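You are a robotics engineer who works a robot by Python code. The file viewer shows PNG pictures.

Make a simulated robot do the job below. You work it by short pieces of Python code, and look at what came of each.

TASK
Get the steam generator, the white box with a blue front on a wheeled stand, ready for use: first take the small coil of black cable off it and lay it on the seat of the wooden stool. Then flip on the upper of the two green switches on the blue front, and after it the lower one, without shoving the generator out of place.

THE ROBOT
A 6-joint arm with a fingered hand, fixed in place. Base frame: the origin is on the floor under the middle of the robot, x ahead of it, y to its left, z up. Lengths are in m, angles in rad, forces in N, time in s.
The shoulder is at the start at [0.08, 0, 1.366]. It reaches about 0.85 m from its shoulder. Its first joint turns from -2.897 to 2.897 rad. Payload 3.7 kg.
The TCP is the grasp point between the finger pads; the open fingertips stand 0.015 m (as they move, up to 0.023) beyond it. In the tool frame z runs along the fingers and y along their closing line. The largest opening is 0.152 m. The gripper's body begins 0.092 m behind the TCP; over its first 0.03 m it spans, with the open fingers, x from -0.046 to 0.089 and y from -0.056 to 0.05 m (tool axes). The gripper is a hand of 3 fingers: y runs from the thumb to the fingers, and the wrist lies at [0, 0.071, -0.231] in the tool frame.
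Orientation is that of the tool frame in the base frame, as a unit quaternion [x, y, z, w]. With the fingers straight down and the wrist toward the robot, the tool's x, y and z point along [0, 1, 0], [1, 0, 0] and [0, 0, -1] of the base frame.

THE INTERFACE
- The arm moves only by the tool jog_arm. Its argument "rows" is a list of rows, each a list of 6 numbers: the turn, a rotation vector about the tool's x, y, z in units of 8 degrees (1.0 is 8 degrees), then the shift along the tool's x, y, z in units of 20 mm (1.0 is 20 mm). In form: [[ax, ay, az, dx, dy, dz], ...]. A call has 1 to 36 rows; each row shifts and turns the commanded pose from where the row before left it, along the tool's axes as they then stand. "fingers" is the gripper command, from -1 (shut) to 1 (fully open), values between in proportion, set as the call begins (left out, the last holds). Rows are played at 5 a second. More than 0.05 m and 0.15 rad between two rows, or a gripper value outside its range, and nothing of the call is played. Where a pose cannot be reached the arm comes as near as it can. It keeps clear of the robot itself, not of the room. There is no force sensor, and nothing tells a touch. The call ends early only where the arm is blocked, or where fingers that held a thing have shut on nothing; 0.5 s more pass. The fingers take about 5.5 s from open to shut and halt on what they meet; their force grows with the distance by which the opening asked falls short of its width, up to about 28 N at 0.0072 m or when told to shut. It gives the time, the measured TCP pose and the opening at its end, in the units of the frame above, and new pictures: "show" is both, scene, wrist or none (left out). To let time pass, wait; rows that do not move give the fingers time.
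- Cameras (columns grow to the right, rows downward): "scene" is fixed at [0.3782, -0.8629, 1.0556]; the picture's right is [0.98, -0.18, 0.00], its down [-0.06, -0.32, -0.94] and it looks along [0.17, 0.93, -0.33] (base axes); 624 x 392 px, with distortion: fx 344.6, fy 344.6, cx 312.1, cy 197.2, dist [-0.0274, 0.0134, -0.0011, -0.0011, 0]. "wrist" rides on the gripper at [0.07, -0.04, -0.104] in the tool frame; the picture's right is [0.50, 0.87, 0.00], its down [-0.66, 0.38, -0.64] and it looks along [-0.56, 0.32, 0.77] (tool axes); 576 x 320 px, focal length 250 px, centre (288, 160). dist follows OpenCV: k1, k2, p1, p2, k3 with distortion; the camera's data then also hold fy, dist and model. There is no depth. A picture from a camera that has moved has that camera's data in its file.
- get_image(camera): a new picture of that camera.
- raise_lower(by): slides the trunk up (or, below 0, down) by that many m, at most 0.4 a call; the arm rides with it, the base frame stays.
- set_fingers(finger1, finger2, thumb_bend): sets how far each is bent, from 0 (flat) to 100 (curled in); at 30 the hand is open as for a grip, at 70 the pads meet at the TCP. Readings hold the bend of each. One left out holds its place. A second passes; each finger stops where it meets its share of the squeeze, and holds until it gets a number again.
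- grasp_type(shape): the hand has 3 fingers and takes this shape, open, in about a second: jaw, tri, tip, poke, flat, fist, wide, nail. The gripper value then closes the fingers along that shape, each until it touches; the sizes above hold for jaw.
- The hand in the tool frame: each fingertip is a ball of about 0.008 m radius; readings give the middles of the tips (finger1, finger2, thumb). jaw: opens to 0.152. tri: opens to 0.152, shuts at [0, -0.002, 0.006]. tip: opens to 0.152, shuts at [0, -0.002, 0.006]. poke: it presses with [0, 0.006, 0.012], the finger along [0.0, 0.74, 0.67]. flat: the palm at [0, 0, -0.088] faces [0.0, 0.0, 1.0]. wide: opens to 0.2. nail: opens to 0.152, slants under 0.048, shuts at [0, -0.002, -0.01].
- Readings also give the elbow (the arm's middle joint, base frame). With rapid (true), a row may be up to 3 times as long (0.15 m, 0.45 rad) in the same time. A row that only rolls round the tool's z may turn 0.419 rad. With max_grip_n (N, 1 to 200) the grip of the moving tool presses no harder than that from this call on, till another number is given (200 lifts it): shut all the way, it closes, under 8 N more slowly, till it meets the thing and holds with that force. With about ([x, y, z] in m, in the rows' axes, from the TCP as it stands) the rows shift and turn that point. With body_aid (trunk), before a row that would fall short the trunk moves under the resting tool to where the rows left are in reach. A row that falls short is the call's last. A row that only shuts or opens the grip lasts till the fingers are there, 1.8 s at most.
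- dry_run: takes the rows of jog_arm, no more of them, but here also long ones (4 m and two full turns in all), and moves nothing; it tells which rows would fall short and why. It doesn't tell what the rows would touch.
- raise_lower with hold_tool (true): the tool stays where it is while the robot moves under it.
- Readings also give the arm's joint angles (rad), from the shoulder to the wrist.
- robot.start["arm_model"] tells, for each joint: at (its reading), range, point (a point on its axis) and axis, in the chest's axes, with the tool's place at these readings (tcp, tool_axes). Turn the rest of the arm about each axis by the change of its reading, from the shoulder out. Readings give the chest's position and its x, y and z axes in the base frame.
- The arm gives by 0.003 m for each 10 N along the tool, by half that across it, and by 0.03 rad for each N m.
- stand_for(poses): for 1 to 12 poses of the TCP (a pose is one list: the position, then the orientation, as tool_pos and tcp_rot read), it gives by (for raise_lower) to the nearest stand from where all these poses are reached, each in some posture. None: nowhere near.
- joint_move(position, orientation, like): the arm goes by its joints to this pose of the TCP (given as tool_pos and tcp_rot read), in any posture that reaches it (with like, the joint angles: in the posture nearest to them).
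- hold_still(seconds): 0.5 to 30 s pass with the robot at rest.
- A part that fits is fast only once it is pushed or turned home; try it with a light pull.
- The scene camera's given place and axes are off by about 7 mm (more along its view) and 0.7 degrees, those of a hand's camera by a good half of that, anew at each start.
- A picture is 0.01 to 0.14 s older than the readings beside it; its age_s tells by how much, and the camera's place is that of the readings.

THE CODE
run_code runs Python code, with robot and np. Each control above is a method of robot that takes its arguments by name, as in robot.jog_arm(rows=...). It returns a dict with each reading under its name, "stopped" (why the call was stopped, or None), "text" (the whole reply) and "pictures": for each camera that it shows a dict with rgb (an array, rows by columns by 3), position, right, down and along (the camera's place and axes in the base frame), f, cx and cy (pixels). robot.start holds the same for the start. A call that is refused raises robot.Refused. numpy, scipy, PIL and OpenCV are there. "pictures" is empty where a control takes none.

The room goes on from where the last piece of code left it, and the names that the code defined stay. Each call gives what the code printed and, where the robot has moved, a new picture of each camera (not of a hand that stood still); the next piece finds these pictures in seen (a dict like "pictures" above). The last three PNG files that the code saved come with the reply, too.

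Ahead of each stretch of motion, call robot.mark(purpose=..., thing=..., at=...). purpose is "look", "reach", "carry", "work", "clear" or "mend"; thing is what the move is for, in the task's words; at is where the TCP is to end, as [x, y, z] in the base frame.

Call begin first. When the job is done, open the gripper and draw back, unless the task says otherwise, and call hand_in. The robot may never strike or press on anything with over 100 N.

Request:
begin()

```text
The code runs in /workdir/runs/start0.
t: 0.0
tool_pos: [0.3806, 0.462, 1.0175]
tcp_rot: [0.707, 0.707, 0.0, 0.0]
finger_gap: 0.1518
shape: jaw
bend: [30.0, 30.0, 30.0]
fingertips: [[0.0727, 0.0415, 0.0055], [-0.0734, 0.042, 0.0057], [-0.0007, -0.0841, 0.0059]]
joint angles: [-0.895, 1.201, 0.0, 0.401, 0.588, -2.011, 1.038]
elbow: [0.2854, 0.257, 1.2769]
trunk travel left (down, up): [-0.727, 0.113]
chest position: [-0.0, 0.0011, 1.3656]
chest axes: [[1.0, -0.0002, 0.0], [0.0002, 1.0, -0.0002], [0.0, 0.0002, 1.0]]
at 0 s; pictures: scene, wrist
```

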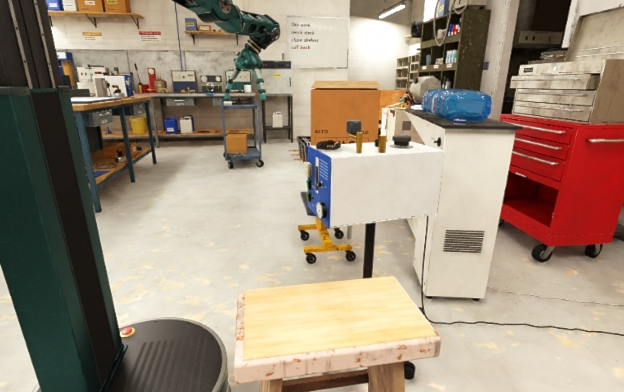

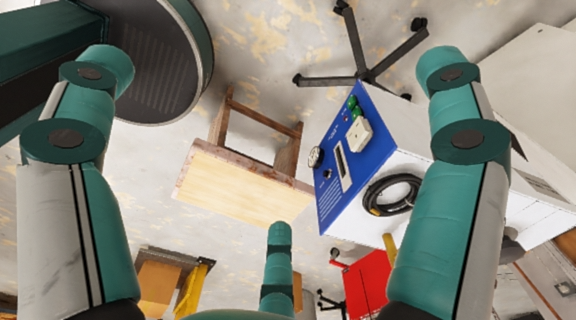

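```python
import cv2, json
from PIL import Image
print(robot.start.keys())
for k,v in robot.start.items():
    if k!='pictures': print(k, v)
for c,p in robot.start['pictures'].items():
    print(c,{k:v for k,v in p.items() if k!='rgb'})
P0=robot.start['pictures']
def crop(p,box,s,name):
    im=Image.fromarray(p['rgb']).crop(box); im=im.resize((im.width*s,im.height*s),Image.BICUBIC); im.save(name)
crop(P0['scene'],(280,100,460,260),6,'a.png')
crop(P0['wrist'],(290,60,450,260),6,'b.png')
crop(P0['scene'],(0,0,624,392),2,'c.png')
```

```text
dict_keys(['stopped', 'text', 't', 'tool_pos', 'tcp_rot', 'finger_gap', 'shape', 'bend', 'fingertips', 'joint angles', 'elbow', 'trunk travel left (down, up)', 'chest position', 'chest axes', 'pictures', 'arm_model'])
stopped None
text t: 0.0
tool_pos: [0.3806, 0.462, 1.0175]
tcp_rot: [0.707, 0.707, 0.0, 0.0]
finger_gap: 0.1518
shape: jaw
bend: [30.0, 30.0, 30.0]
fingertips: [[0.0727, 0.0415, 0.0055], [-0.0734, 0.042, 0.0057], [-0.0007, -0.0841, 0.0059]]
joint angles: [-0.895, 1.201, 0.0, 0.401, 0.588, -2.011, 1.038]
elbow: [0.2854, 0.257, 1.2769]
trunk travel left (down, up): [-0.727, 0.113]
chest position: [-0.0, 0.0011, 1.3656]
chest axes: [[1.0, -0.0002, 0.0], [0.0002, 1.0, -0.0002], [0.0, 0.0002, 1.0]]
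t 0.0
tool_pos [0.3806, 0.462, 1.0175]
tcp_rot [0.707, 0.707, 0.0, 0.0]
finger_gap 0.1518
shape jaw
bend [30.0, 30.0, 30.0]
fingertips [[0.0727, 0.0415, 0.0055], [-0.0734, 0.042, 0.0057], [-0.0007, -0.0841, 0.0059]]
joint angles [-0.895, 1.201, 0.0, 0.401, 0.588, -2.011, 1.038]
elbow [0.2854, 0.257, 1.2769]
trunk travel left (down, up) [-0.727, 0.113]
chest position [-0.0, 0.0011, 1.3656]
chest axes [[1.0, -0.0002, 0.0], [0.0002, 1.0, -0.0002], [0.0, 0.0002, 1.0]]
arm_model {'at': [-0.895, 1.20096, 0.0, 0.40073, 0.58748, -2.0101, 1.03882], 'range': [[-2.86234, 2.86234], [-1.15192, 2.16421], [0.0, 0.0], [0.03491, 2.56563], [-2.86234, 2.86234], [-2.00713, 0.95993], [-3.00197, 3.00197]], 'point': [[0.08, -0.0003, 0.0983], [0.08, -0.0002, 0.0001], [0.1397, 0.0743, -0.0369], [0.2869, 0.258, -0.0906], [0.34, 0.3241, -0.1231], [0.4512, 0.4629, -0.1176], [0.4062, 0.4629, -0.1712]], 'axis': [[0.0, 0.0002, -1.0], [0.7802, -0.6255, -0.0001], [0.0, 0.0, 0.0], [0.7802, -0.6255, -0.0001], [0.6252, 0.7799, 0.0309], [0.6601, -0.5072, -0.5541], [-0.6428, 0.0003, -0.7661]], 'slides': [False, False, False, False, False, False, False], 'tcp': [0.3805, 0.463, -0.3481], 'tool_axes': [[0.0002, 1.0, 0.0002], [1.0, -0.0002, 0.0], [0.0, 0.0002, -1.0]]}
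scene {'position': array([ 0.3782, -0.8629,  1.0556]), 'right': array([ 0.9829, -0.184 ,  0.    ]), 'down': array([-0.0603, -0.3219, -0.9448]), 'along': array([ 0.1738,  0.9287, -0.3275]), 'f': 344.6, 'cx': 312.1, 'cy': 197.2, 'fy': 344.6, 'dist': array([-0.0274,  0.0134, -0.0011, -0.0011,  0.    ]), 'model': 'radial', 'age_s': 0.086}
wrist {'position': array([0.3415, 0.532 , 1.122 ]), 'right': array([8.659e-01, 5.001e-01, 3.000e-04]), 'down': array([ 0.3826, -0.6629,  0.6436]), 'along': array([ 0.322 , -0.5572, -0.7653]), 'f': 249.6, 'cx': 288.0, 'cy': 160.0, 'age_s': 0.079}
at 0 s; pictures: a.png, b.png, c.png
```

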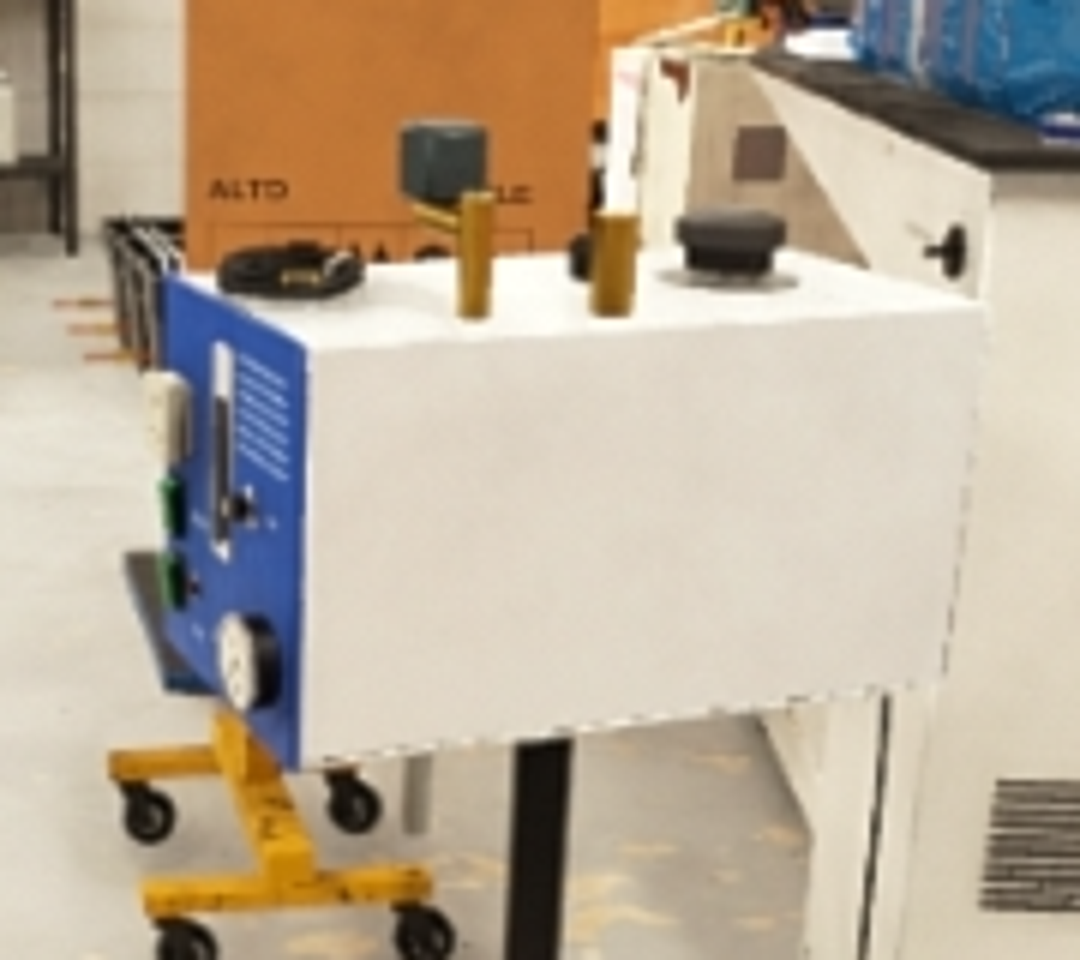

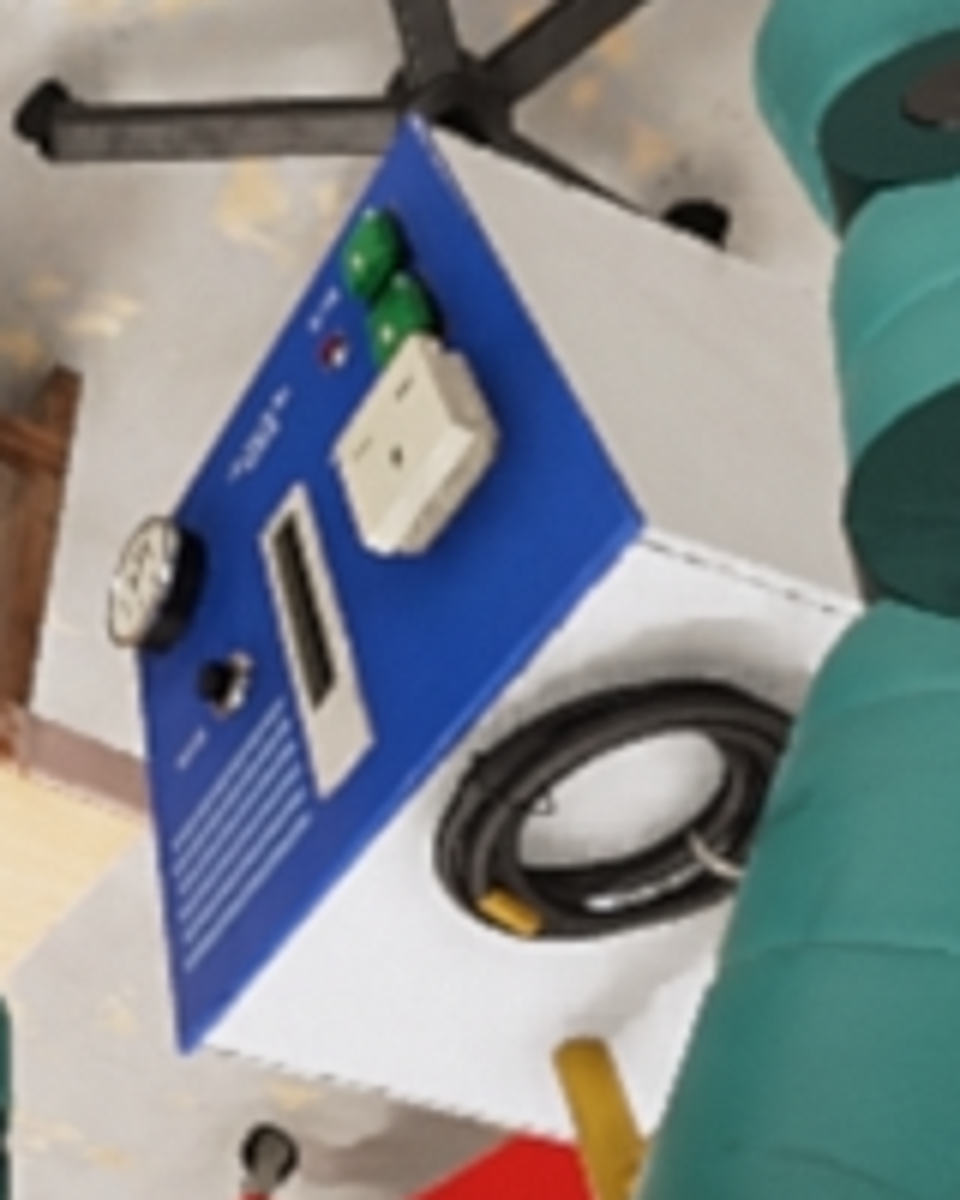

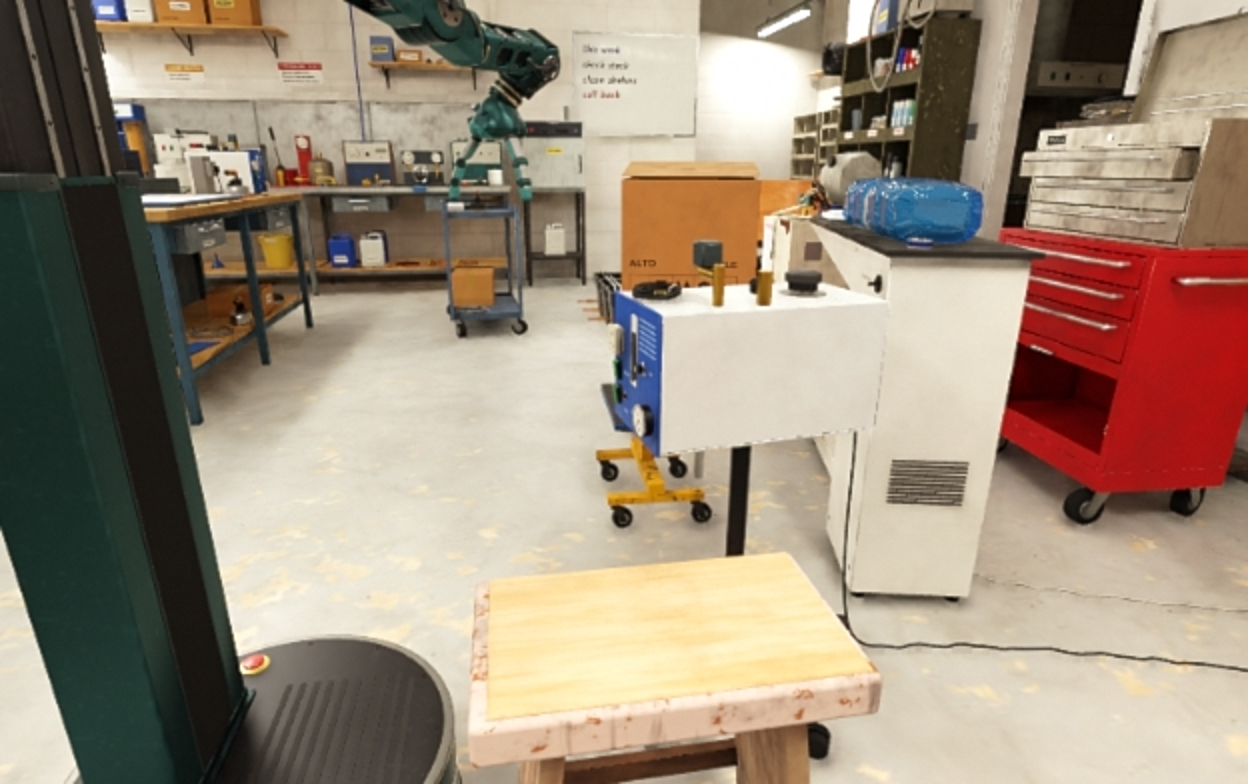

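```python
from scipy.spatial.transform import Rotation as Rot, Slerp
np.set_printoptions(precision=4,suppress=True)
def ray(p,u,v):
    if 'dist' in p:
        K=np.array([[p['f'],0,p['cx']],[0,p.get('fy',p['f']),p['cy']],[0,0,1]])
        x,y=cv2.undistortPoints(np.array([[[u,v]]],float),K,np.array(p['dist']))[0,0]
    else:
        x,y=(u-p['cx'])/p['f'],(v-p['cy'])/p['f']
    d=np.array(p['right'])*x+np.array(p['down'])*y+np.array(p['along'])
    return np.array(p['position']),d/np.linalg.norm(d)
def proj(p,X):
    X=np.atleast_2d(X)-p['position']
    c=np.stack([X@p['right'],X@p['down'],X@p['along']],1)
    K=np.array([[p['f'],0,p['cx']],[0,p.get('fy',p['f']),p['cy']],[0,0,1]])
    uv,_=cv2.projectPoints(c,np.zeros(3),np.zeros(3),K,np.array(p.get('dist',np.zeros(5)),float))
    return uv[:,0]
def tri(*obs):
    A=np.zeros((3,3));b=np.zeros(3);rs=[ray(*o) for o in obs]
    for o,d in rs:
        M=np.eye(3)-np.outer(d,d);A+=M;b+=M@o
    X=np.linalg.solve(A,b)
    return X,[round(float(np.linalg.norm(np.cross(X-o,d))),4) for o,d in rs]
def onz(p,u,v,z):
    o,d=ray(p,u,v);return o+d*(z-o[2])/d[2]
S,W=P0['scene'],P0['wrist']
a=lambda x,y:(S,280+x/6,100+y/6)
b=lambda x,y:(W,290+x/6,60+y/6)
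for n,o in dict(tfn=(a(305,350),b(185,1052)),tff=(a(168,272),b(643,525)),bff=(a(168,640),b(412,115)),
   gauge=(a(232,662),b(143,580)),knob=(a(235,508),b(212,682)),lo=(a(168,580),b(365,255)),up=(a(170,505),b(392,325)),
   yel=(a(300,277),b(510,912)),brass=(a(474,318),b(582,1050)),coil=(a(290,265),b(620,805))).items():
    print(n,*tri(*o))
crop(W,(160,70,330,240),6,'a.png')
crop(S,(220,260,460,392),5,'b.png')
```

```text
tfn [0.6318 0.1664 0.8188] [0.0018, 0.0018]
tff [0.6025 0.4147 0.8147] [0.0013, 0.0013]
bff [0.5984 0.4166 0.564 ] [0.0027, 0.0027]
gauge [0.6022 0.214  0.6266] [0.0004, 0.0004]
knob [0.6086 0.2393 0.7103] [0.0005, 0.0005]
lo [0.5924 0.3786 0.62  ] [0.0023, 0.0023]
up [0.5931 0.3778 0.6702] [0.003, 0.003]
yel [0.6599 0.295  0.8329] [0.0026, 0.0026]
brass [0.7486 0.2392 0.8185] [0.0042, 0.0042]
coil [0.6629 0.3424 0.8288] [0.0007, 0.0007]
at 0 s; pictures: a.png, b.png
```

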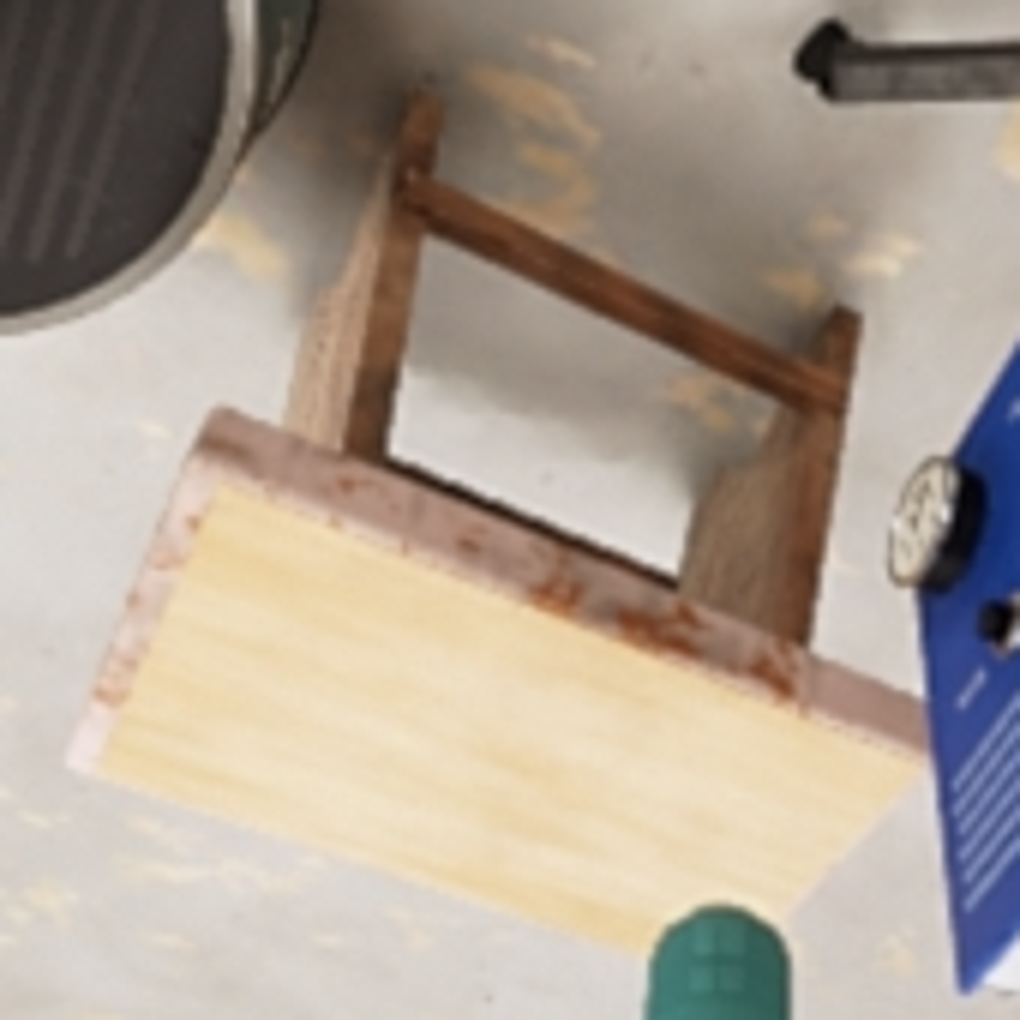

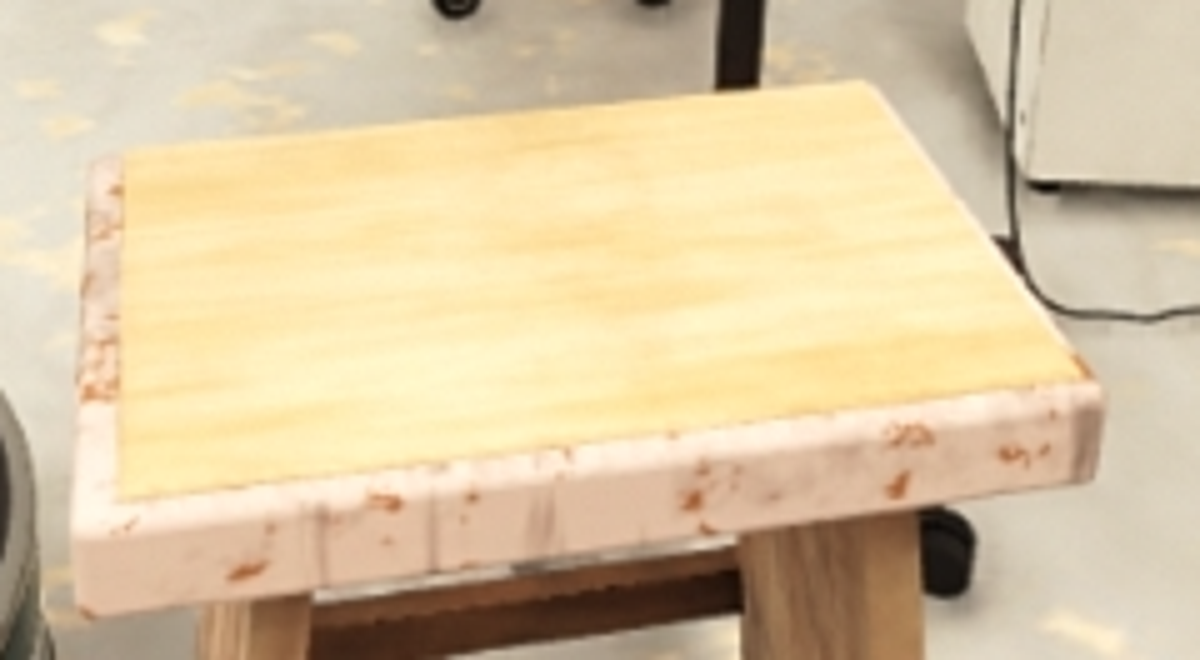

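```python
a2=lambda x,y:(W,160+x/6,70+y/6)
b2=lambda x,y:(S,220+x/5,260+y/5)
print(tri(a2(220,484),b2(125,153)))
print(tri(a2(97,775),b2(118,500)))
print(tri(a2(925,765),b2(865,82)))
for z in (0.57,0.58,0.59):
    print(z,[onz(*b2(*q),z) for q in ((125,153),(118,500),(865,82),(1085,377))])
print('coil')
for q in ((435,850),(520,935),(640,680),(700,682),(790,712),(560,710),(680,915),(470,760)):
    print(onz(*b(*q),0.83))
print('scene')
for q in ((217,275),(366,275),(290,240),(290,298)):
    o,d=ray(*a(*q)); print(o+d*(0.342-o[1])/d[1])
for q in ((985,305),(800,250),(474,318),(612,316),(728,282),(585,280)):
    print(onz(*a(*q),0.817))
# top view of the box top from wrist
def ortho(p,o,ex,ey,w,h,res,name):
    uu,vv=np.meshgrid(np.arange(int(w/res)),np.arange(int(h/res)))
    X=np.array(o)+uu[...,None]*res*np.array(ex)+vv[...,None]*res*np.array(ey)
    uv=proj(p,X.reshape(-1,3)).reshape(*uu.shape,2).astype(np.float32)-0.5
    im=cv2.remap(np.ascontiguousarray(p['rgb']),uv[...,0],uv[...,1],cv2.INTER_CUBIC)
    Image.fromarray(im).save(name); return im
ortho(W,[0.85,0.45,0.83],[0,-1,0],[-1,0,0],0.3,0.3,0.0003,'a.png');
crop(S,(300,110,380,170),14,'b.png')
crop(W,(355,160,435,230),14,'c.png')
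```

```text
(array([ 0.3399, -0.0305,  0.501 ]), [0.0056, 0.0056])
(array([ 0.3389, -0.2885,  0.506 ]), [0.0029, 0.0029])
(array([ 0.7799, -0.0323,  0.4973]), [0.0008, 0.0008])
0.57 [array([ 0.3496, -0.1342,  0.57  ]), array([ 0.3461, -0.3554,  0.57  ]), array([ 0.7268, -0.1411,  0.57  ]), array([ 0.7264, -0.3629,  0.57  ])]
0.58 [array([ 0.3502, -0.1492,  0.58  ]), array([ 0.3468, -0.3659,  0.58  ]), array([ 0.7196, -0.1559,  0.58  ]), array([ 0.7192, -0.3732,  0.58  ])]
0.59 [array([ 0.3508, -0.1642,  0.59  ]), array([ 0.3474, -0.3763,  0.59  ]), array([ 0.7124, -0.1708,  0.59  ]), array([ 0.712 , -0.3835,  0.59  ])]
coil
[0.6275 0.3018 0.83  ]
[0.6777 0.2839 0.83  ]
[0.629  0.3822 0.83  ]
[0.6434 0.3897 0.83  ]
[0.6731 0.394  0.83  ]
[0.6184 0.3633 0.83  ]
[0.7136 0.3161 0.83  ]
[0.6105 0.3362 0.83  ]
scene
[0.6186 0.342  0.8248]
[0.7108 0.342  0.8217]
[0.6631 0.342  0.8444]
[0.6636 0.342  0.8093]
[1.0472 0.2126 0.817 ]
[1.0241 0.4012 0.817 ]
[0.7432 0.2303 0.817 ]
[0.8215 0.2216 0.817 ]
[0.9292 0.3048 0.817 ]
[0.8453 0.3264 0.817 ]
at 0 s; pictures: a.png, b.png, c.png
```

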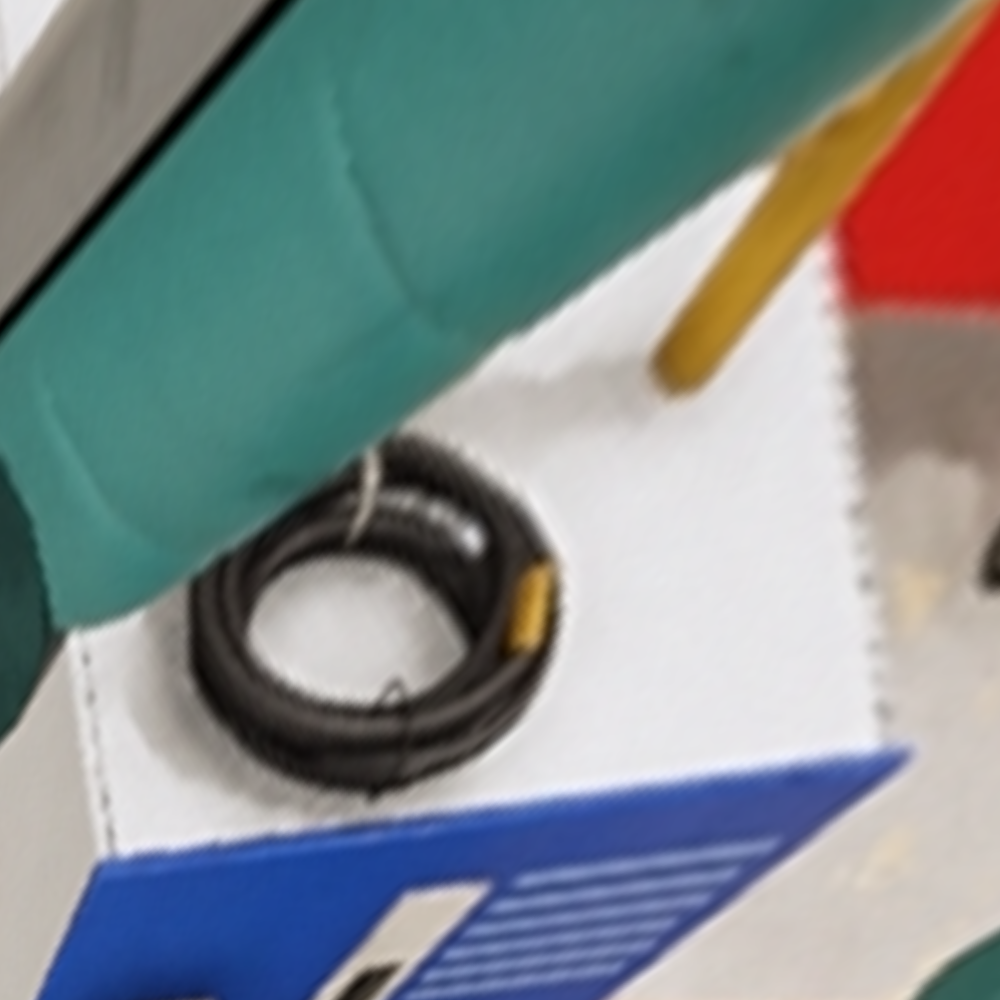

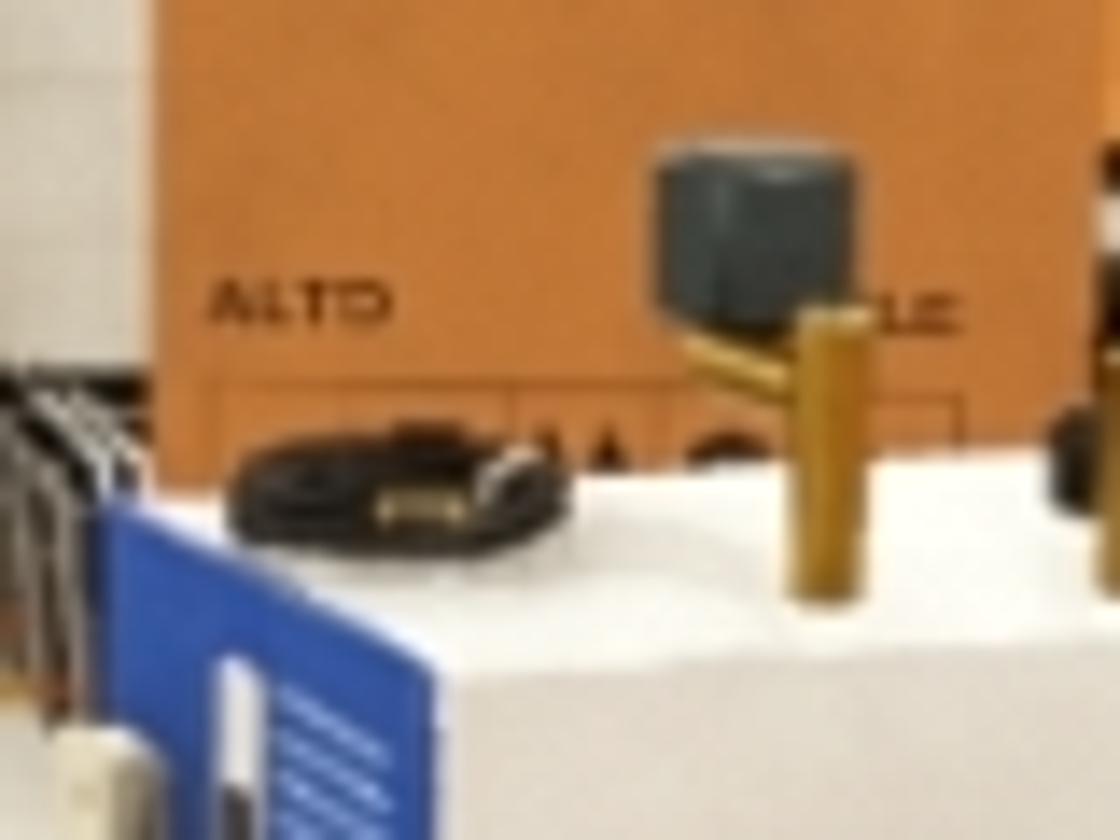

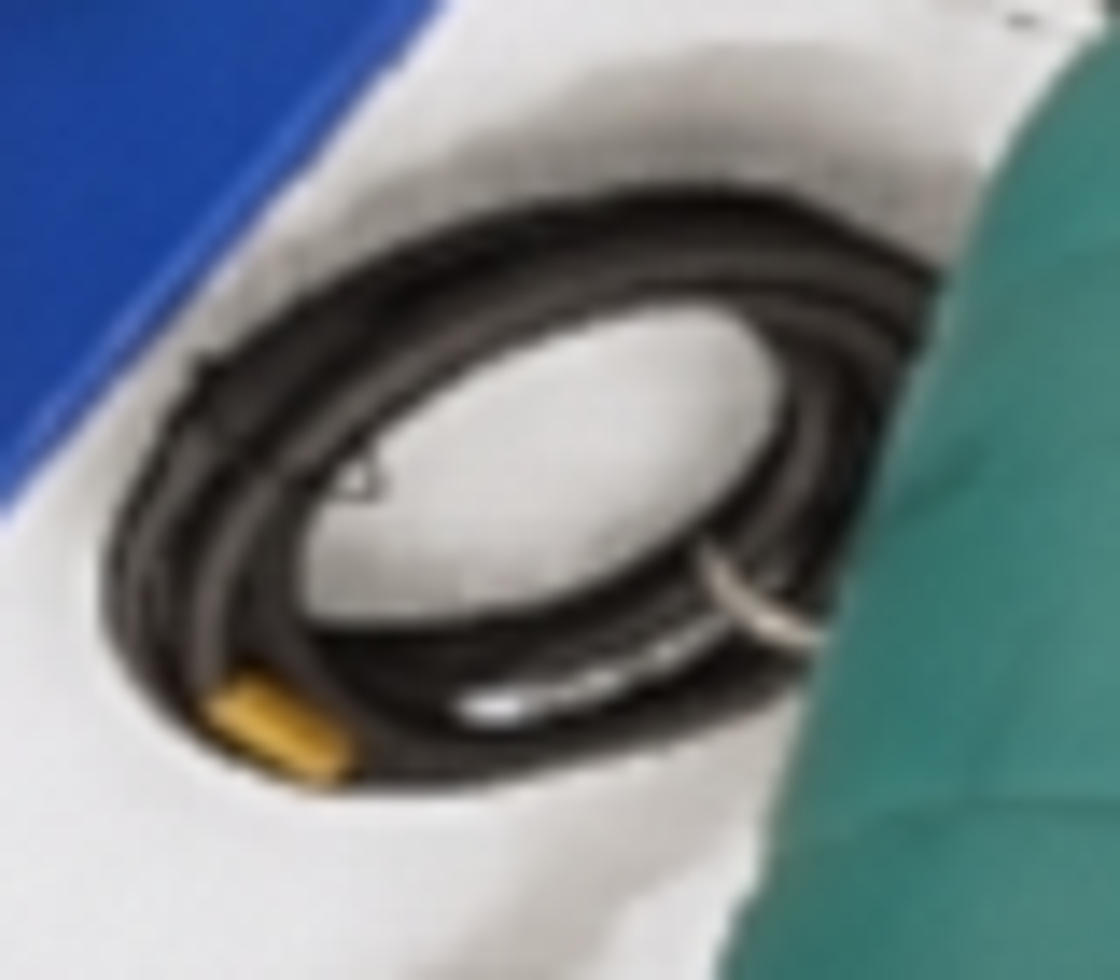

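```python
from scipy.optimize import least_squares
AM=robot.start['arm_model']
q0=np.array(AM['at']);rng=np.array(AM['range']);PT=np.array(AM['point']);AX=np.array(AM['axis'])
idx=[0,1,3,4,5,6]
def fk(q,h=1.3656,pts=False):
    R=np.eye(3);t=np.zeros(3);out=[]
    for i in range(7):
        out.append(R@PT[i]+t+[0,0,h])
        if i==2: continue
        Ri=Rot.from_rotvec(AX[i]/np.linalg.norm(AX[i])*(q[i]-q0[i])).as_matrix()
        t=t+R@(PT[i]-Ri@PT[i]);R=R@Ri
    p=R@np.array(AM['tcp'])+t+[0,0,h];Rt=R@np.array(AM['tool_axes']).T
    return (p,Rt,np.array(out)) if pts else (p,Rt)
def ik(p,R,h,qi):
    def f(x):
        q=np.zeros(7);q[idx]=x;pp,RR=fk(q,h)
        return np.r_[pp-p,0.2*Rot.from_matrix(RR@R.T).as_rotvec()]
    lo,hi=rng[idx,0],rng[idx,1]
    r=least_squares(f,np.clip(np.array(qi)[idx],lo+1e-4,hi-1e-4),bounds=(lo,hi))
    q=np.zeros(7);q[idx]=r.x;return q,np.linalg.norm(r.fun)
def allik(p,R,h,n=30):
    out=[];g=np.random.default_rng(0)
    for _ in range(n):
        q,e=ik(np.array(p),R,h,g.uniform(rng[:,0],rng[:,1]))
        if e<1e-3 and not any(np.abs(q-o).max()<0.05 for o in out): out.append(q)
    return out
def Rdown(ydeg,tilt=0,tdir=30):
    a_=np.radians(ydeg);y=np.array([np.cos(a_),np.sin(a_),0]);z=np.array([0,0,-1.]);R=np.stack([np.cross(y,z),y,z],1)
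    d=np.array([np.cos(np.radians(tdir)),np.sin(np.radians(tdir)),0])
    return Rot.from_rotvec(np.cross(z,d)*np.radians(tilt)).as_matrix()@R
for yd,t in ((185,0),(185,5),(185,10),(0,30),(270,10),(90,20),(225,0)):
  for h in (1.1,1.2):
    print(yd,t,h,allik([0.625,0.335,0.833],Rdown(yd,t),h,20))
# valve
for q in ((670,335),(755,240),(655,150),(860,150),(830,310)):
    o,d=ray(S,300+q[0]/14,110+q[1]/14)
    print([o+d*(y-o[1])/d[1] for y in (0.24,0.28,0.33)])
```

```text
185 0 1.1 [array([-0.6063,  1.1371,  0.    ,  0.8556, -0.3313, -1.374 , -2.662 ])]
185 0 1.2 [array([-0.6063,  1.0504,  0.    ,  0.6644, -0.3636, -1.1125, -2.5624])]
185 5 1.1 [array([-0.6092,  1.0443,  0.    ,  1.0411, -0.3386, -1.3793, -2.6646])]
185 5 1.2 [array([-0.6092,  0.936 ,  0.    ,  0.8866, -0.3684, -1.1325, -2.5692])]
185 10 1.1 [array([-0.6123,  0.9655,  0.    ,  1.1862, -0.3478, -1.3594, -2.6589])]
185 10 1.2 [array([-0.6122,  0.8477,  0.    ,  1.0409, -0.3806, -1.1133, -2.5599])]
0 30 1.1 []
0 30 1.2 [array([-0.493 ,  1.0508,  0.    ,  0.6622,  0.334 , -1.8143,  0.4678])]
270 10 1.1 [array([-0.4468,  1.0736,  0.    ,  0.9615,  0.6312, -1.521 ,  2.1002])]
270 10 1.2 [array([-0.4468,  0.979 ,  0.    ,  0.7825,  0.6578, -1.3018,  1.934 ])]
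90 20 1.1 [array([-0.6557,  1.2749,  0.    ,  0.5343, -0.6115, -1.8816, -0.9783])]
90 20 1.2 []
225 0 1.1 [array([-0.5227,  1.1086,  0.    ,  0.9206,  0.1717, -1.3514,  2.9006])]
225 0 1.2 [array([-0.5227,  1.0105,  0.    ,  0.7512,  0.1894, -1.0882,  2.8496])]
[array([0.705 , 0.24  , 0.8804]), array([0.7168, 0.28  , 0.874 ]), array([0.7316, 0.33  , 0.8661])]
[array([0.725 , 0.24  , 0.9021]), array([0.7376, 0.28  , 0.8966]), array([0.7533, 0.33  , 0.8896])]
[array([0.6999, 0.24  , 0.9235]), array([0.7116, 0.28  , 0.9187]), array([0.7261, 0.33  , 0.9127])]
[array([0.7499, 0.24  , 0.9225]), array([0.7634, 0.28  , 0.9177]), array([0.7802, 0.33  , 0.9116])]
[array([0.7442, 0.24  , 0.8852]), array([0.7575, 0.28  , 0.8791]), array([0.7741, 0.33  , 0.8713])]
at 0 s; pictures: none, as the robot has not moved
```

```python
cur=dict(robot.start)
def pose(r=None):
    r=r or cur
    return np.array(r['tool_pos']),Rot.from_quat(r['tcp_rot']).as_matrix()
def torows(poses,start=None):
    p,R=start or pose();rows=[]
    for p2,R2 in poses:
        rows.append([*(Rot.from_matrix(R.T@R2).as_rotvec()/np.radians(8)),*(R.T@(p2-p)/0.02)]);p,R=p2,R2
    return [[float(x) for x in r] for r in rows]
def ease(n):
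    v=np.minimum(np.minimum(np.arange(1,n+1),np.arange(n,0,-1)),3).astype(float);return np.cumsum(v)/v.sum()
def line(p2,R2,n,start=None):
    p,R=start or pose();rv=Rot.from_matrix(R2@R.T).as_rotvec()
    return [(p+(np.array(p2)-p)*s,Rot.from_rotvec(rv*s).as_matrix()@R) for s in ease(n)]
def check(poses,h=None,q=None,every=1):
    h=h or cur['chest position'][2];q=np.array(cur['joint angles']) if q is None else q
    for i,(p,R) in enumerate(poses):
        q,e=ik(p,R,h,q)
        if i%every==0 or i==len(poses)-1 or e>1e-3: print(i,p,q.round(2),round(e,4))
    return q
def did(r):
    global cur
    cur=r;print(r['text']);return r
Rg=Rdown(185,4)
qg,e=ik(np.array([0.618,0.334,0.99]),Rg,1.3656,[-0.6,1,0,.8,-.35,-1.1,-2.56]);print(qg,e)
path=[fk(q0+(qg-q0)*s) for s in ease(28)]
p0=pose()[0]
path2=[(p0+(path[-1][0]-p0)*s,R) for s,(p,R) in zip(ease(28),path)]
for p,R in path[::3]: print(p,R[:,2])
check(path2,every=3)
rows=torows(path2);print(np.abs(np.linalg.norm(np.array(rows)[:,:3],axis=1)).max()*np.radians(8))
print(robot.dry_run(rows=rows)['text'])
```

```text
[-0.6143  0.9207  0.      0.8917 -0.3693 -1.1412 -2.5666] 3.4136066505407927e-10
[0.3859 0.4669 1.0159] [ 0.0167  0.0316 -0.9994]
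[0.4266 0.4956 1.0103] [ 0.1295  0.2718 -0.9536]
[0.4641 0.5197 1.0147] [ 0.191   0.501  -0.8441]
[0.4901 0.532  1.023 ] [ 0.1699  0.6661 -0.7262]
[0.5062 0.5303 1.0277] [ 0.0811  0.7525 -0.6536]
[0.5177 0.5136 1.0241] [-0.034   0.751  -0.6594]
[0.5317 0.4815 1.0122] [-0.1213  0.6581 -0.7431]
[0.5547 0.435  0.9973] [-0.1335  0.4778 -0.8683]
[0.5893 0.3768 0.9881] [-0.0476  0.2266 -0.9728]
[0.618 0.334 0.99 ] [ 0.0604  0.0349 -0.9976]
0 [0.3836 0.4604 1.0171] [-0.89  1.2   0.    0.39  0.57 -2.01  0.99] 0.0045
1 [0.3897 0.4571 1.0164] [-0.87  1.2   0.    0.39  0.55 -2.01  0.9 ] 0.0121
2 [0.3989 0.4522 1.0154] [-0.85  1.19  0.    0.4   0.52 -2.01  0.76] 0.0227
3 [0.408  0.4472 1.0143] [-0.83  1.18  0.    0.43  0.48 -2.01  0.62] 0.0322
4 [0.4171 0.4423 1.0133] [-0.81  1.15  0.    0.47  0.45 -2.01  0.47] 0.0405
5 [0.4263 0.4374 1.0122] [-0.78  1.09  0.    0.57  0.42 -2.01  0.32] 0.047
6 [0.4354 0.4325 1.0112] [-0.75  0.71  0.    1.27  0.44 -2.01  0.28] 0.0457
7 [0.4445 0.4275 1.0101] [-0.72  0.67  0.    1.34  0.4  -2.01  0.11] 0.0399
8 [0.4536 0.4226 1.009 ] [-0.69  0.65  0.    1.37  0.36 -2.01 -0.07] 0.0327
9 [0.4628 0.4177 1.008 ] [-0.67  0.64  0.    1.39  0.31 -2.01 -0.24] 0.0245
10 [0.4719 0.4128 1.0069] [-0.64  0.65  0.    1.39  0.26 -2.01 -0.41] 0.0154
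11 [0.481  0.4078 1.0059] [-0.62  0.66  0.    1.39  0.22 -2.01 -0.57] 0.0055
12 [0.4902 0.4029 1.0048] [-0.6   0.67  0.    1.38  0.17 -1.98 -0.73] 0.0
15 [0.5176 0.3882 1.0016] [-0.55  0.71  0.    1.29  0.08 -1.79 -1.21] 0.0
18 [0.545  0.3734 0.9985] [-0.52  0.77  0.    1.18 -0.01 -1.61 -1.64] 0.0
21 [0.5723 0.3586 0.9953] [-0.54  0.84  0.    1.07 -0.12 -1.43 -2.02] 0.0
24 [0.5997 0.3438 0.9921] [-0.58  0.9   0.    0.96 -0.25 -1.26 -2.37] 0.0
27 [0.618 0.334 0.99 ] [-0.61  0.92  0.    0.89 -0.37 -1.14 -2.57] 0.0
0.152210665948496
would fall short: row 2, 3, 4, 5, 6, 7, 8, 9, 10, 11, 12, 13, 14, 15, 16, 17, 18, 19, 20, 21, 22, 23 (row 2: joint 5 at its end (1 is at the shoulder); short by 0.009 m and 0.122 rad; another posture of the arm reaches the last pose; with body_aid the robot looks for a place from which the rows are in reach)
fingertips at the last pose, as now bent (base frame): [[0.583, 0.259, 0.98], [0.57, 0.405, 0.984], [0.702, 0.343, 0.99]]
at 0 s; pictures: scene, wrist
```

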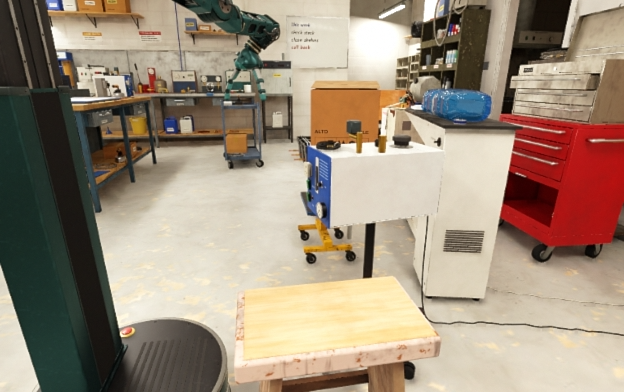

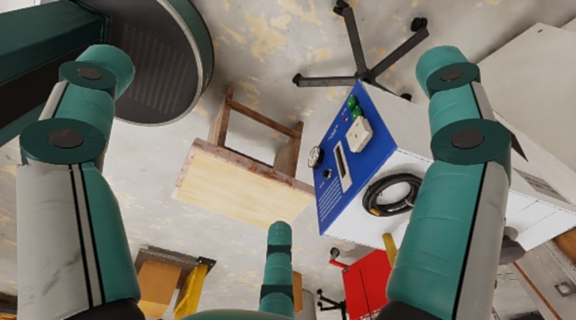

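```python
def jline(qa,qb,pts,ss,h,marg=0.06):
    # TCP on the given points, joints as near as possible to a straight joint path
    out=[];qs=[]
    for P,s in zip(pts,ss):
        qr=qa+(qb-qa)*s
        def f(x):
            q=np.zeros(7);q[idx]=x
            return np.r_[(fk(q,h)[0]-P)*100,(x-qr[idx])]
        m=marg*min(1,s*8)
        lo,hi=rng[idx,0]+m,rng[idx,1]-m
        r=least_squares(f,np.clip(qr[idx],lo+1e-4,hi-1e-4),bounds=(lo,hi));q=np.zeros(7);q[idx]=r.x
        out.append(fk(q,h));qs.append(q)
    return out,qs
ss=ease(29);pe=np.array([0.618,0.334,0.99])
path2,qs=jline(q0,qg,[p0+(pe-p0)*s for s in ss],ss,1.3656)
for (p,R),q in list(zip(path2,qs))[::3]: print(p,R[:,2],q.round(2))
rows=torows(path2);print(np.abs(np.linalg.norm(np.array(rows)[:,:3],axis=1)).max()*np.radians(8))
print(robot.dry_run(rows=rows)['text'])
```

```text
[0.3835 0.4604 1.0171] [-0.0015 -0.0022 -1.    ] [-0.89  1.21  0.    0.37  0.58 -2.    1.02]
[0.4071 0.4479 1.0143] [ 0.0111  0.0518 -0.9986] [-0.85  1.29  0.    0.18  0.5  -1.95  0.77]
[0.4336 0.4339 1.0111] [-0.0006  0.1767 -0.9843] [-0.78  1.32  0.    0.09  0.39 -1.95  0.39]
[0.4599 0.4196 1.0081] [-0.1253  0.4111 -0.9029] [-0.68  1.29  0.    0.12  0.27 -1.95 -0.24]
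[0.4863 0.4053 1.0051] [-0.2179  0.5553 -0.8026] [-0.6   1.17  0.    0.37  0.18 -1.95 -0.74]
[0.5126 0.391  1.0021] [-0.2244  0.5767 -0.7855] [-0.57  1.08  0.    0.58  0.05 -1.88 -1.09]
[0.539  0.3768 0.9991] [-0.2448  0.5381 -0.8065] [-0.56  1.04  0.    0.67 -0.07 -1.7  -1.48]
[0.5653 0.3625 0.9961] [-0.213   0.4203 -0.8821] [-0.56  1.01  0.    0.76 -0.18 -1.52 -1.84]
[0.5917 0.3483 0.993 ] [-0.1115  0.2428 -0.9636] [-0.58  0.97  0.    0.84 -0.28 -1.33 -2.2 ]
[0.6151 0.3356 0.9903] [ 0.0383  0.0583 -0.9976] [-0.61  0.93  0.    0.89 -0.36 -1.16 -2.53]
0.34514087115102
every row is in reach
fingertips at the last pose, as now bent (base frame): [[0.583, 0.259, 0.98], [0.57, 0.405, 0.984], [0.702, 0.343, 0.99]]
at 0 s; pictures: scene, wrist
```

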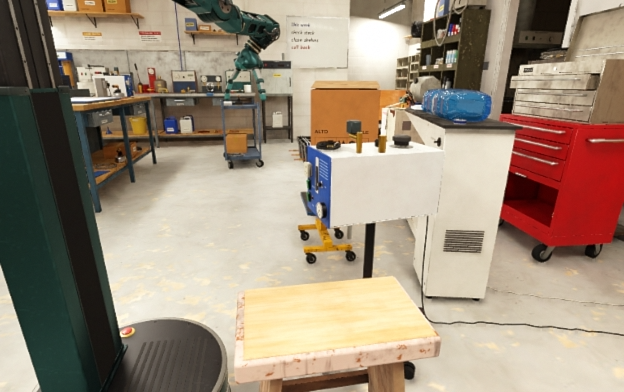

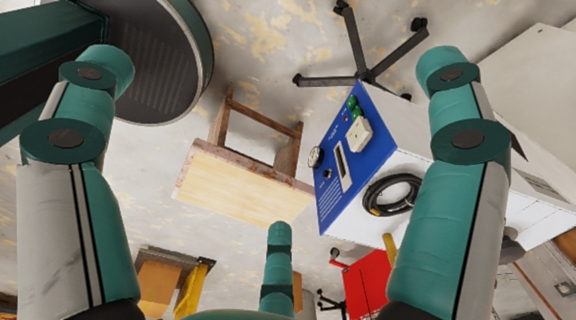

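```python
az=lambda p:np.arctan2(p[1],p[0]-0.08)
path=[]
for s in ease(31):
    q=q0+(qg-q0)*s
    want=az(p0)+(az(pe)-az(p0))*s
    q[0]+=az(fk(q)[0])-want
    path.append(fk(q))
print([p for p,R in path[::5]])
rows=torows(path);m=np.linalg.norm(np.array(rows)[:,:3],axis=1).max()*np.radians(8);print(m)
d=robot.dry_run(rows=rows)['text'];print(d)
if m<0.15 and d.startswith('every'):
    robot.mark(purpose='reach',thing='small coil of black cable',at=[0.618,0.334,0.99])
    did(robot.jog_arm(rows=rows,fingers=-0.15))
```

```text
[array([0.3864, 0.4658, 1.0161]), array([0.4607, 0.4983, 1.0114]), array([0.5268, 0.5013, 1.0229]), array([0.5689, 0.4714, 1.0271]), array([0.5889, 0.4214, 1.0125]), array([0.6005, 0.3685, 0.9916]), array([0.618, 0.334, 0.99 ])]
0.15096087380259088
every row is in reach
fingertips at the last pose, as now bent (base frame): [[0.583, 0.259, 0.98], [0.57, 0.404, 0.984], [0.702, 0.343, 0.99]]
at 0 s; pictures: scene, wrist
```

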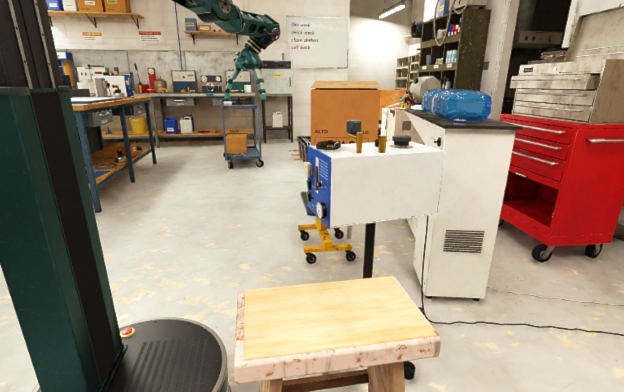

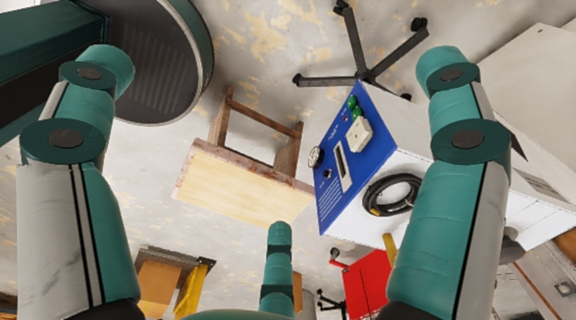

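```python
path=[]
for s in ease(33):
    q=q0+(qg-q0)*s
    want=az(p0)+(az(pe)-az(p0))*s
    q[0]+=az(fk(q)[0])-want
    path.append(fk(q))
robot.mark(purpose='reach',thing='small coil of black cable',at=[0.618,0.334,0.90])
r=did(robot.jog_arm(rows=torows(path),fingers=-0.15,show='both'))
P1=r['pictures']
crop(P1['wrist'],(0,0,576,320),2,'a.png')
crop(P1['scene'],(260,20,420,180),6,'b.png')
```

```text
t: 7.0
tool_pos: [0.6187, 0.3358, 0.9908]
tcp_rot: [0.736, -0.676, 0.008, -0.032]
finger_gap: 0.0647
shape: jaw
bend: [53.0, 53.0, 53.0]
fingertips: [[0.0351, 0.0202, 0.0062], [-0.0353, 0.0204, 0.006], [0.0006, -0.0402, 0.0063]]
joint angles: [-0.616, 0.93, 0.0, 0.873, -0.368, -1.134, -2.56]
elbow: [0.3203, 0.1724, 1.1906]
joints allow a turn about the tool's z of: [0.524, -0.349]
trunk travel left (down, up): [-0.727, 0.113]
chest position: [-0.0, 0.0011, 1.3656]
chest axes: [[1.0, 0.0, 0.0], [0.0, 1.0, -0.0001], [0.0, 0.0001, 1.0]]
at 7 s; pictures: scene, wrist, a.png, b.png
```

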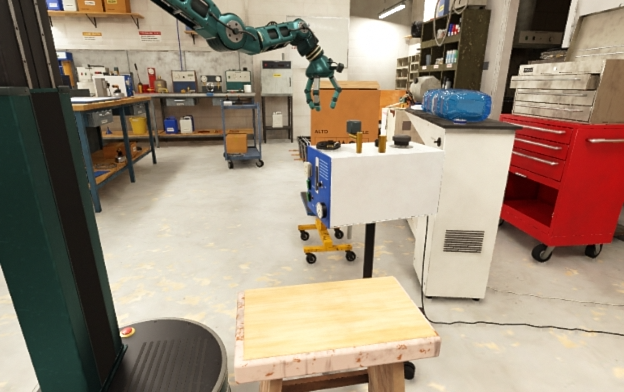

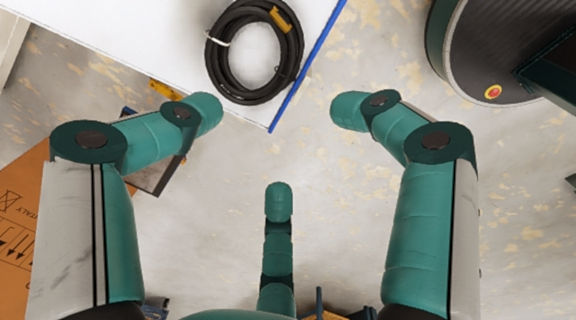

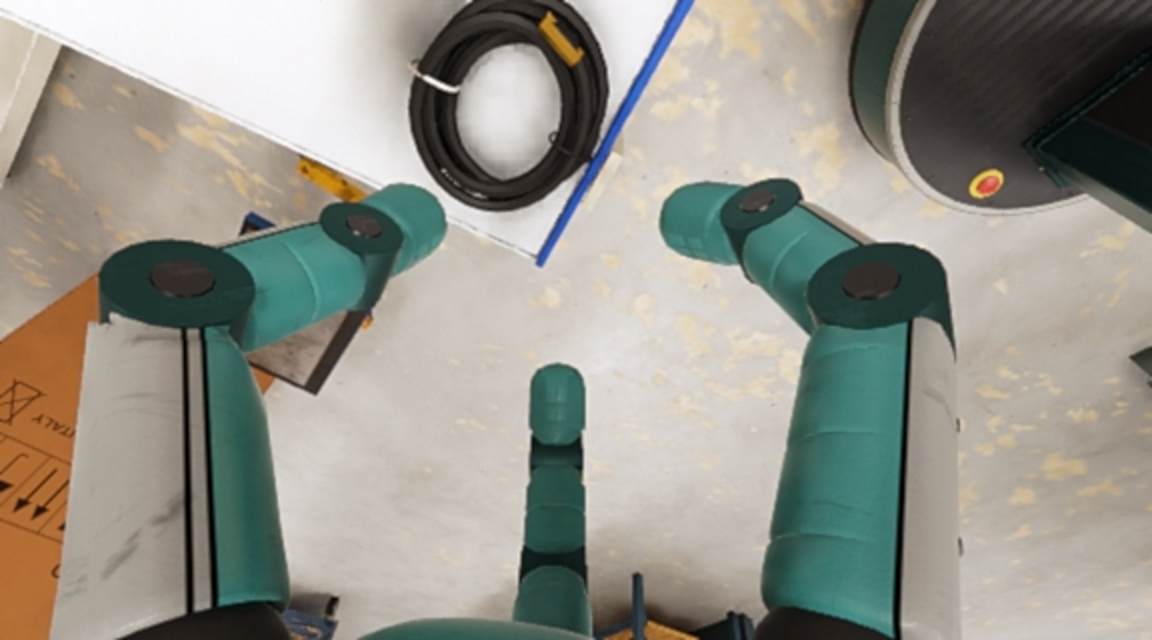

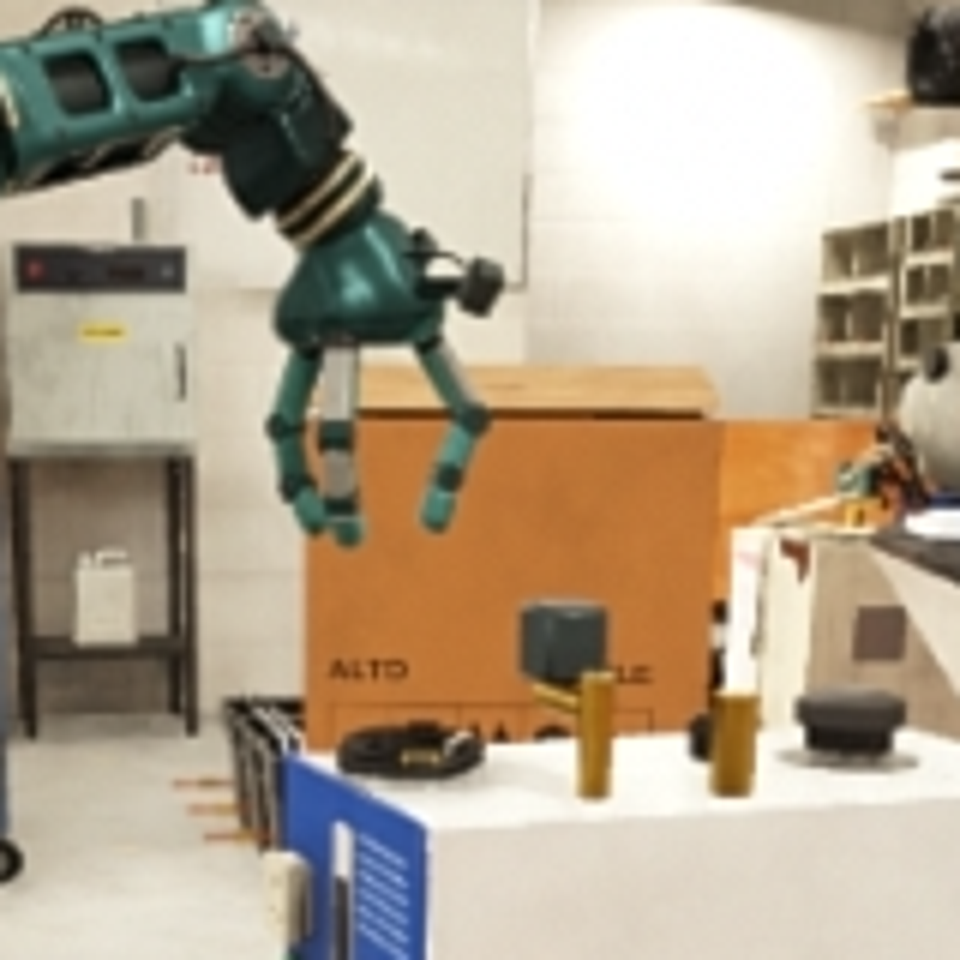

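```python
W1=P1['wrist'];S1=P1['scene']
print(tri(b(640,522),(W1,270.3,133.5)), tri(b(640,522),(W1,270.3,133.5),a(165,272)))
print(tri(b(510,912),(W1,281,19.5)))
p,R=pose();tips=p+np.array(cur['fingertips'])@R.T;print(tips);print((proj(S1,tips)-[260,20])*6, proj(W1,tips)*2)
ortho(W1,[0.75,0.45,0.832],[0,-1,0],[-1,0,0],0.2,0.2,0.0002,'a.png');
crop(W1,(190,0,350,140),7,'b.png')
print(onz(W1,270.3,133.5,0.816),onz(W1,347,0,0.816),onz(W1,0,7,0.816))
```

```text
(array([0.5882, 0.4264, 0.8373]), [0.0052, 0.0052]) (array([0.5949, 0.4255, 0.8225]), [0.0073, 0.0138, 0.0121])
(array([0.6474, 0.3119, 0.8514]), [0.0052, 0.0052])
[[0.602  0.2994 0.9823]
 [0.5957 0.3695 0.9847]
 [0.6591 0.3388 0.9868]]
[[323.3923 487.5168]
 [290.2159 475.8238]
 [407.9774 474.0553]] [[716.4545 220.9178]
 [574.262  389.1104]
 [433.4251 219.0305]]
[0.5856 0.4446 0.816 ] [0.6084 0.2736 0.816 ] [0.8928 0.4835 0.816 ]
at 7 s; pictures: a.png, b.png
```

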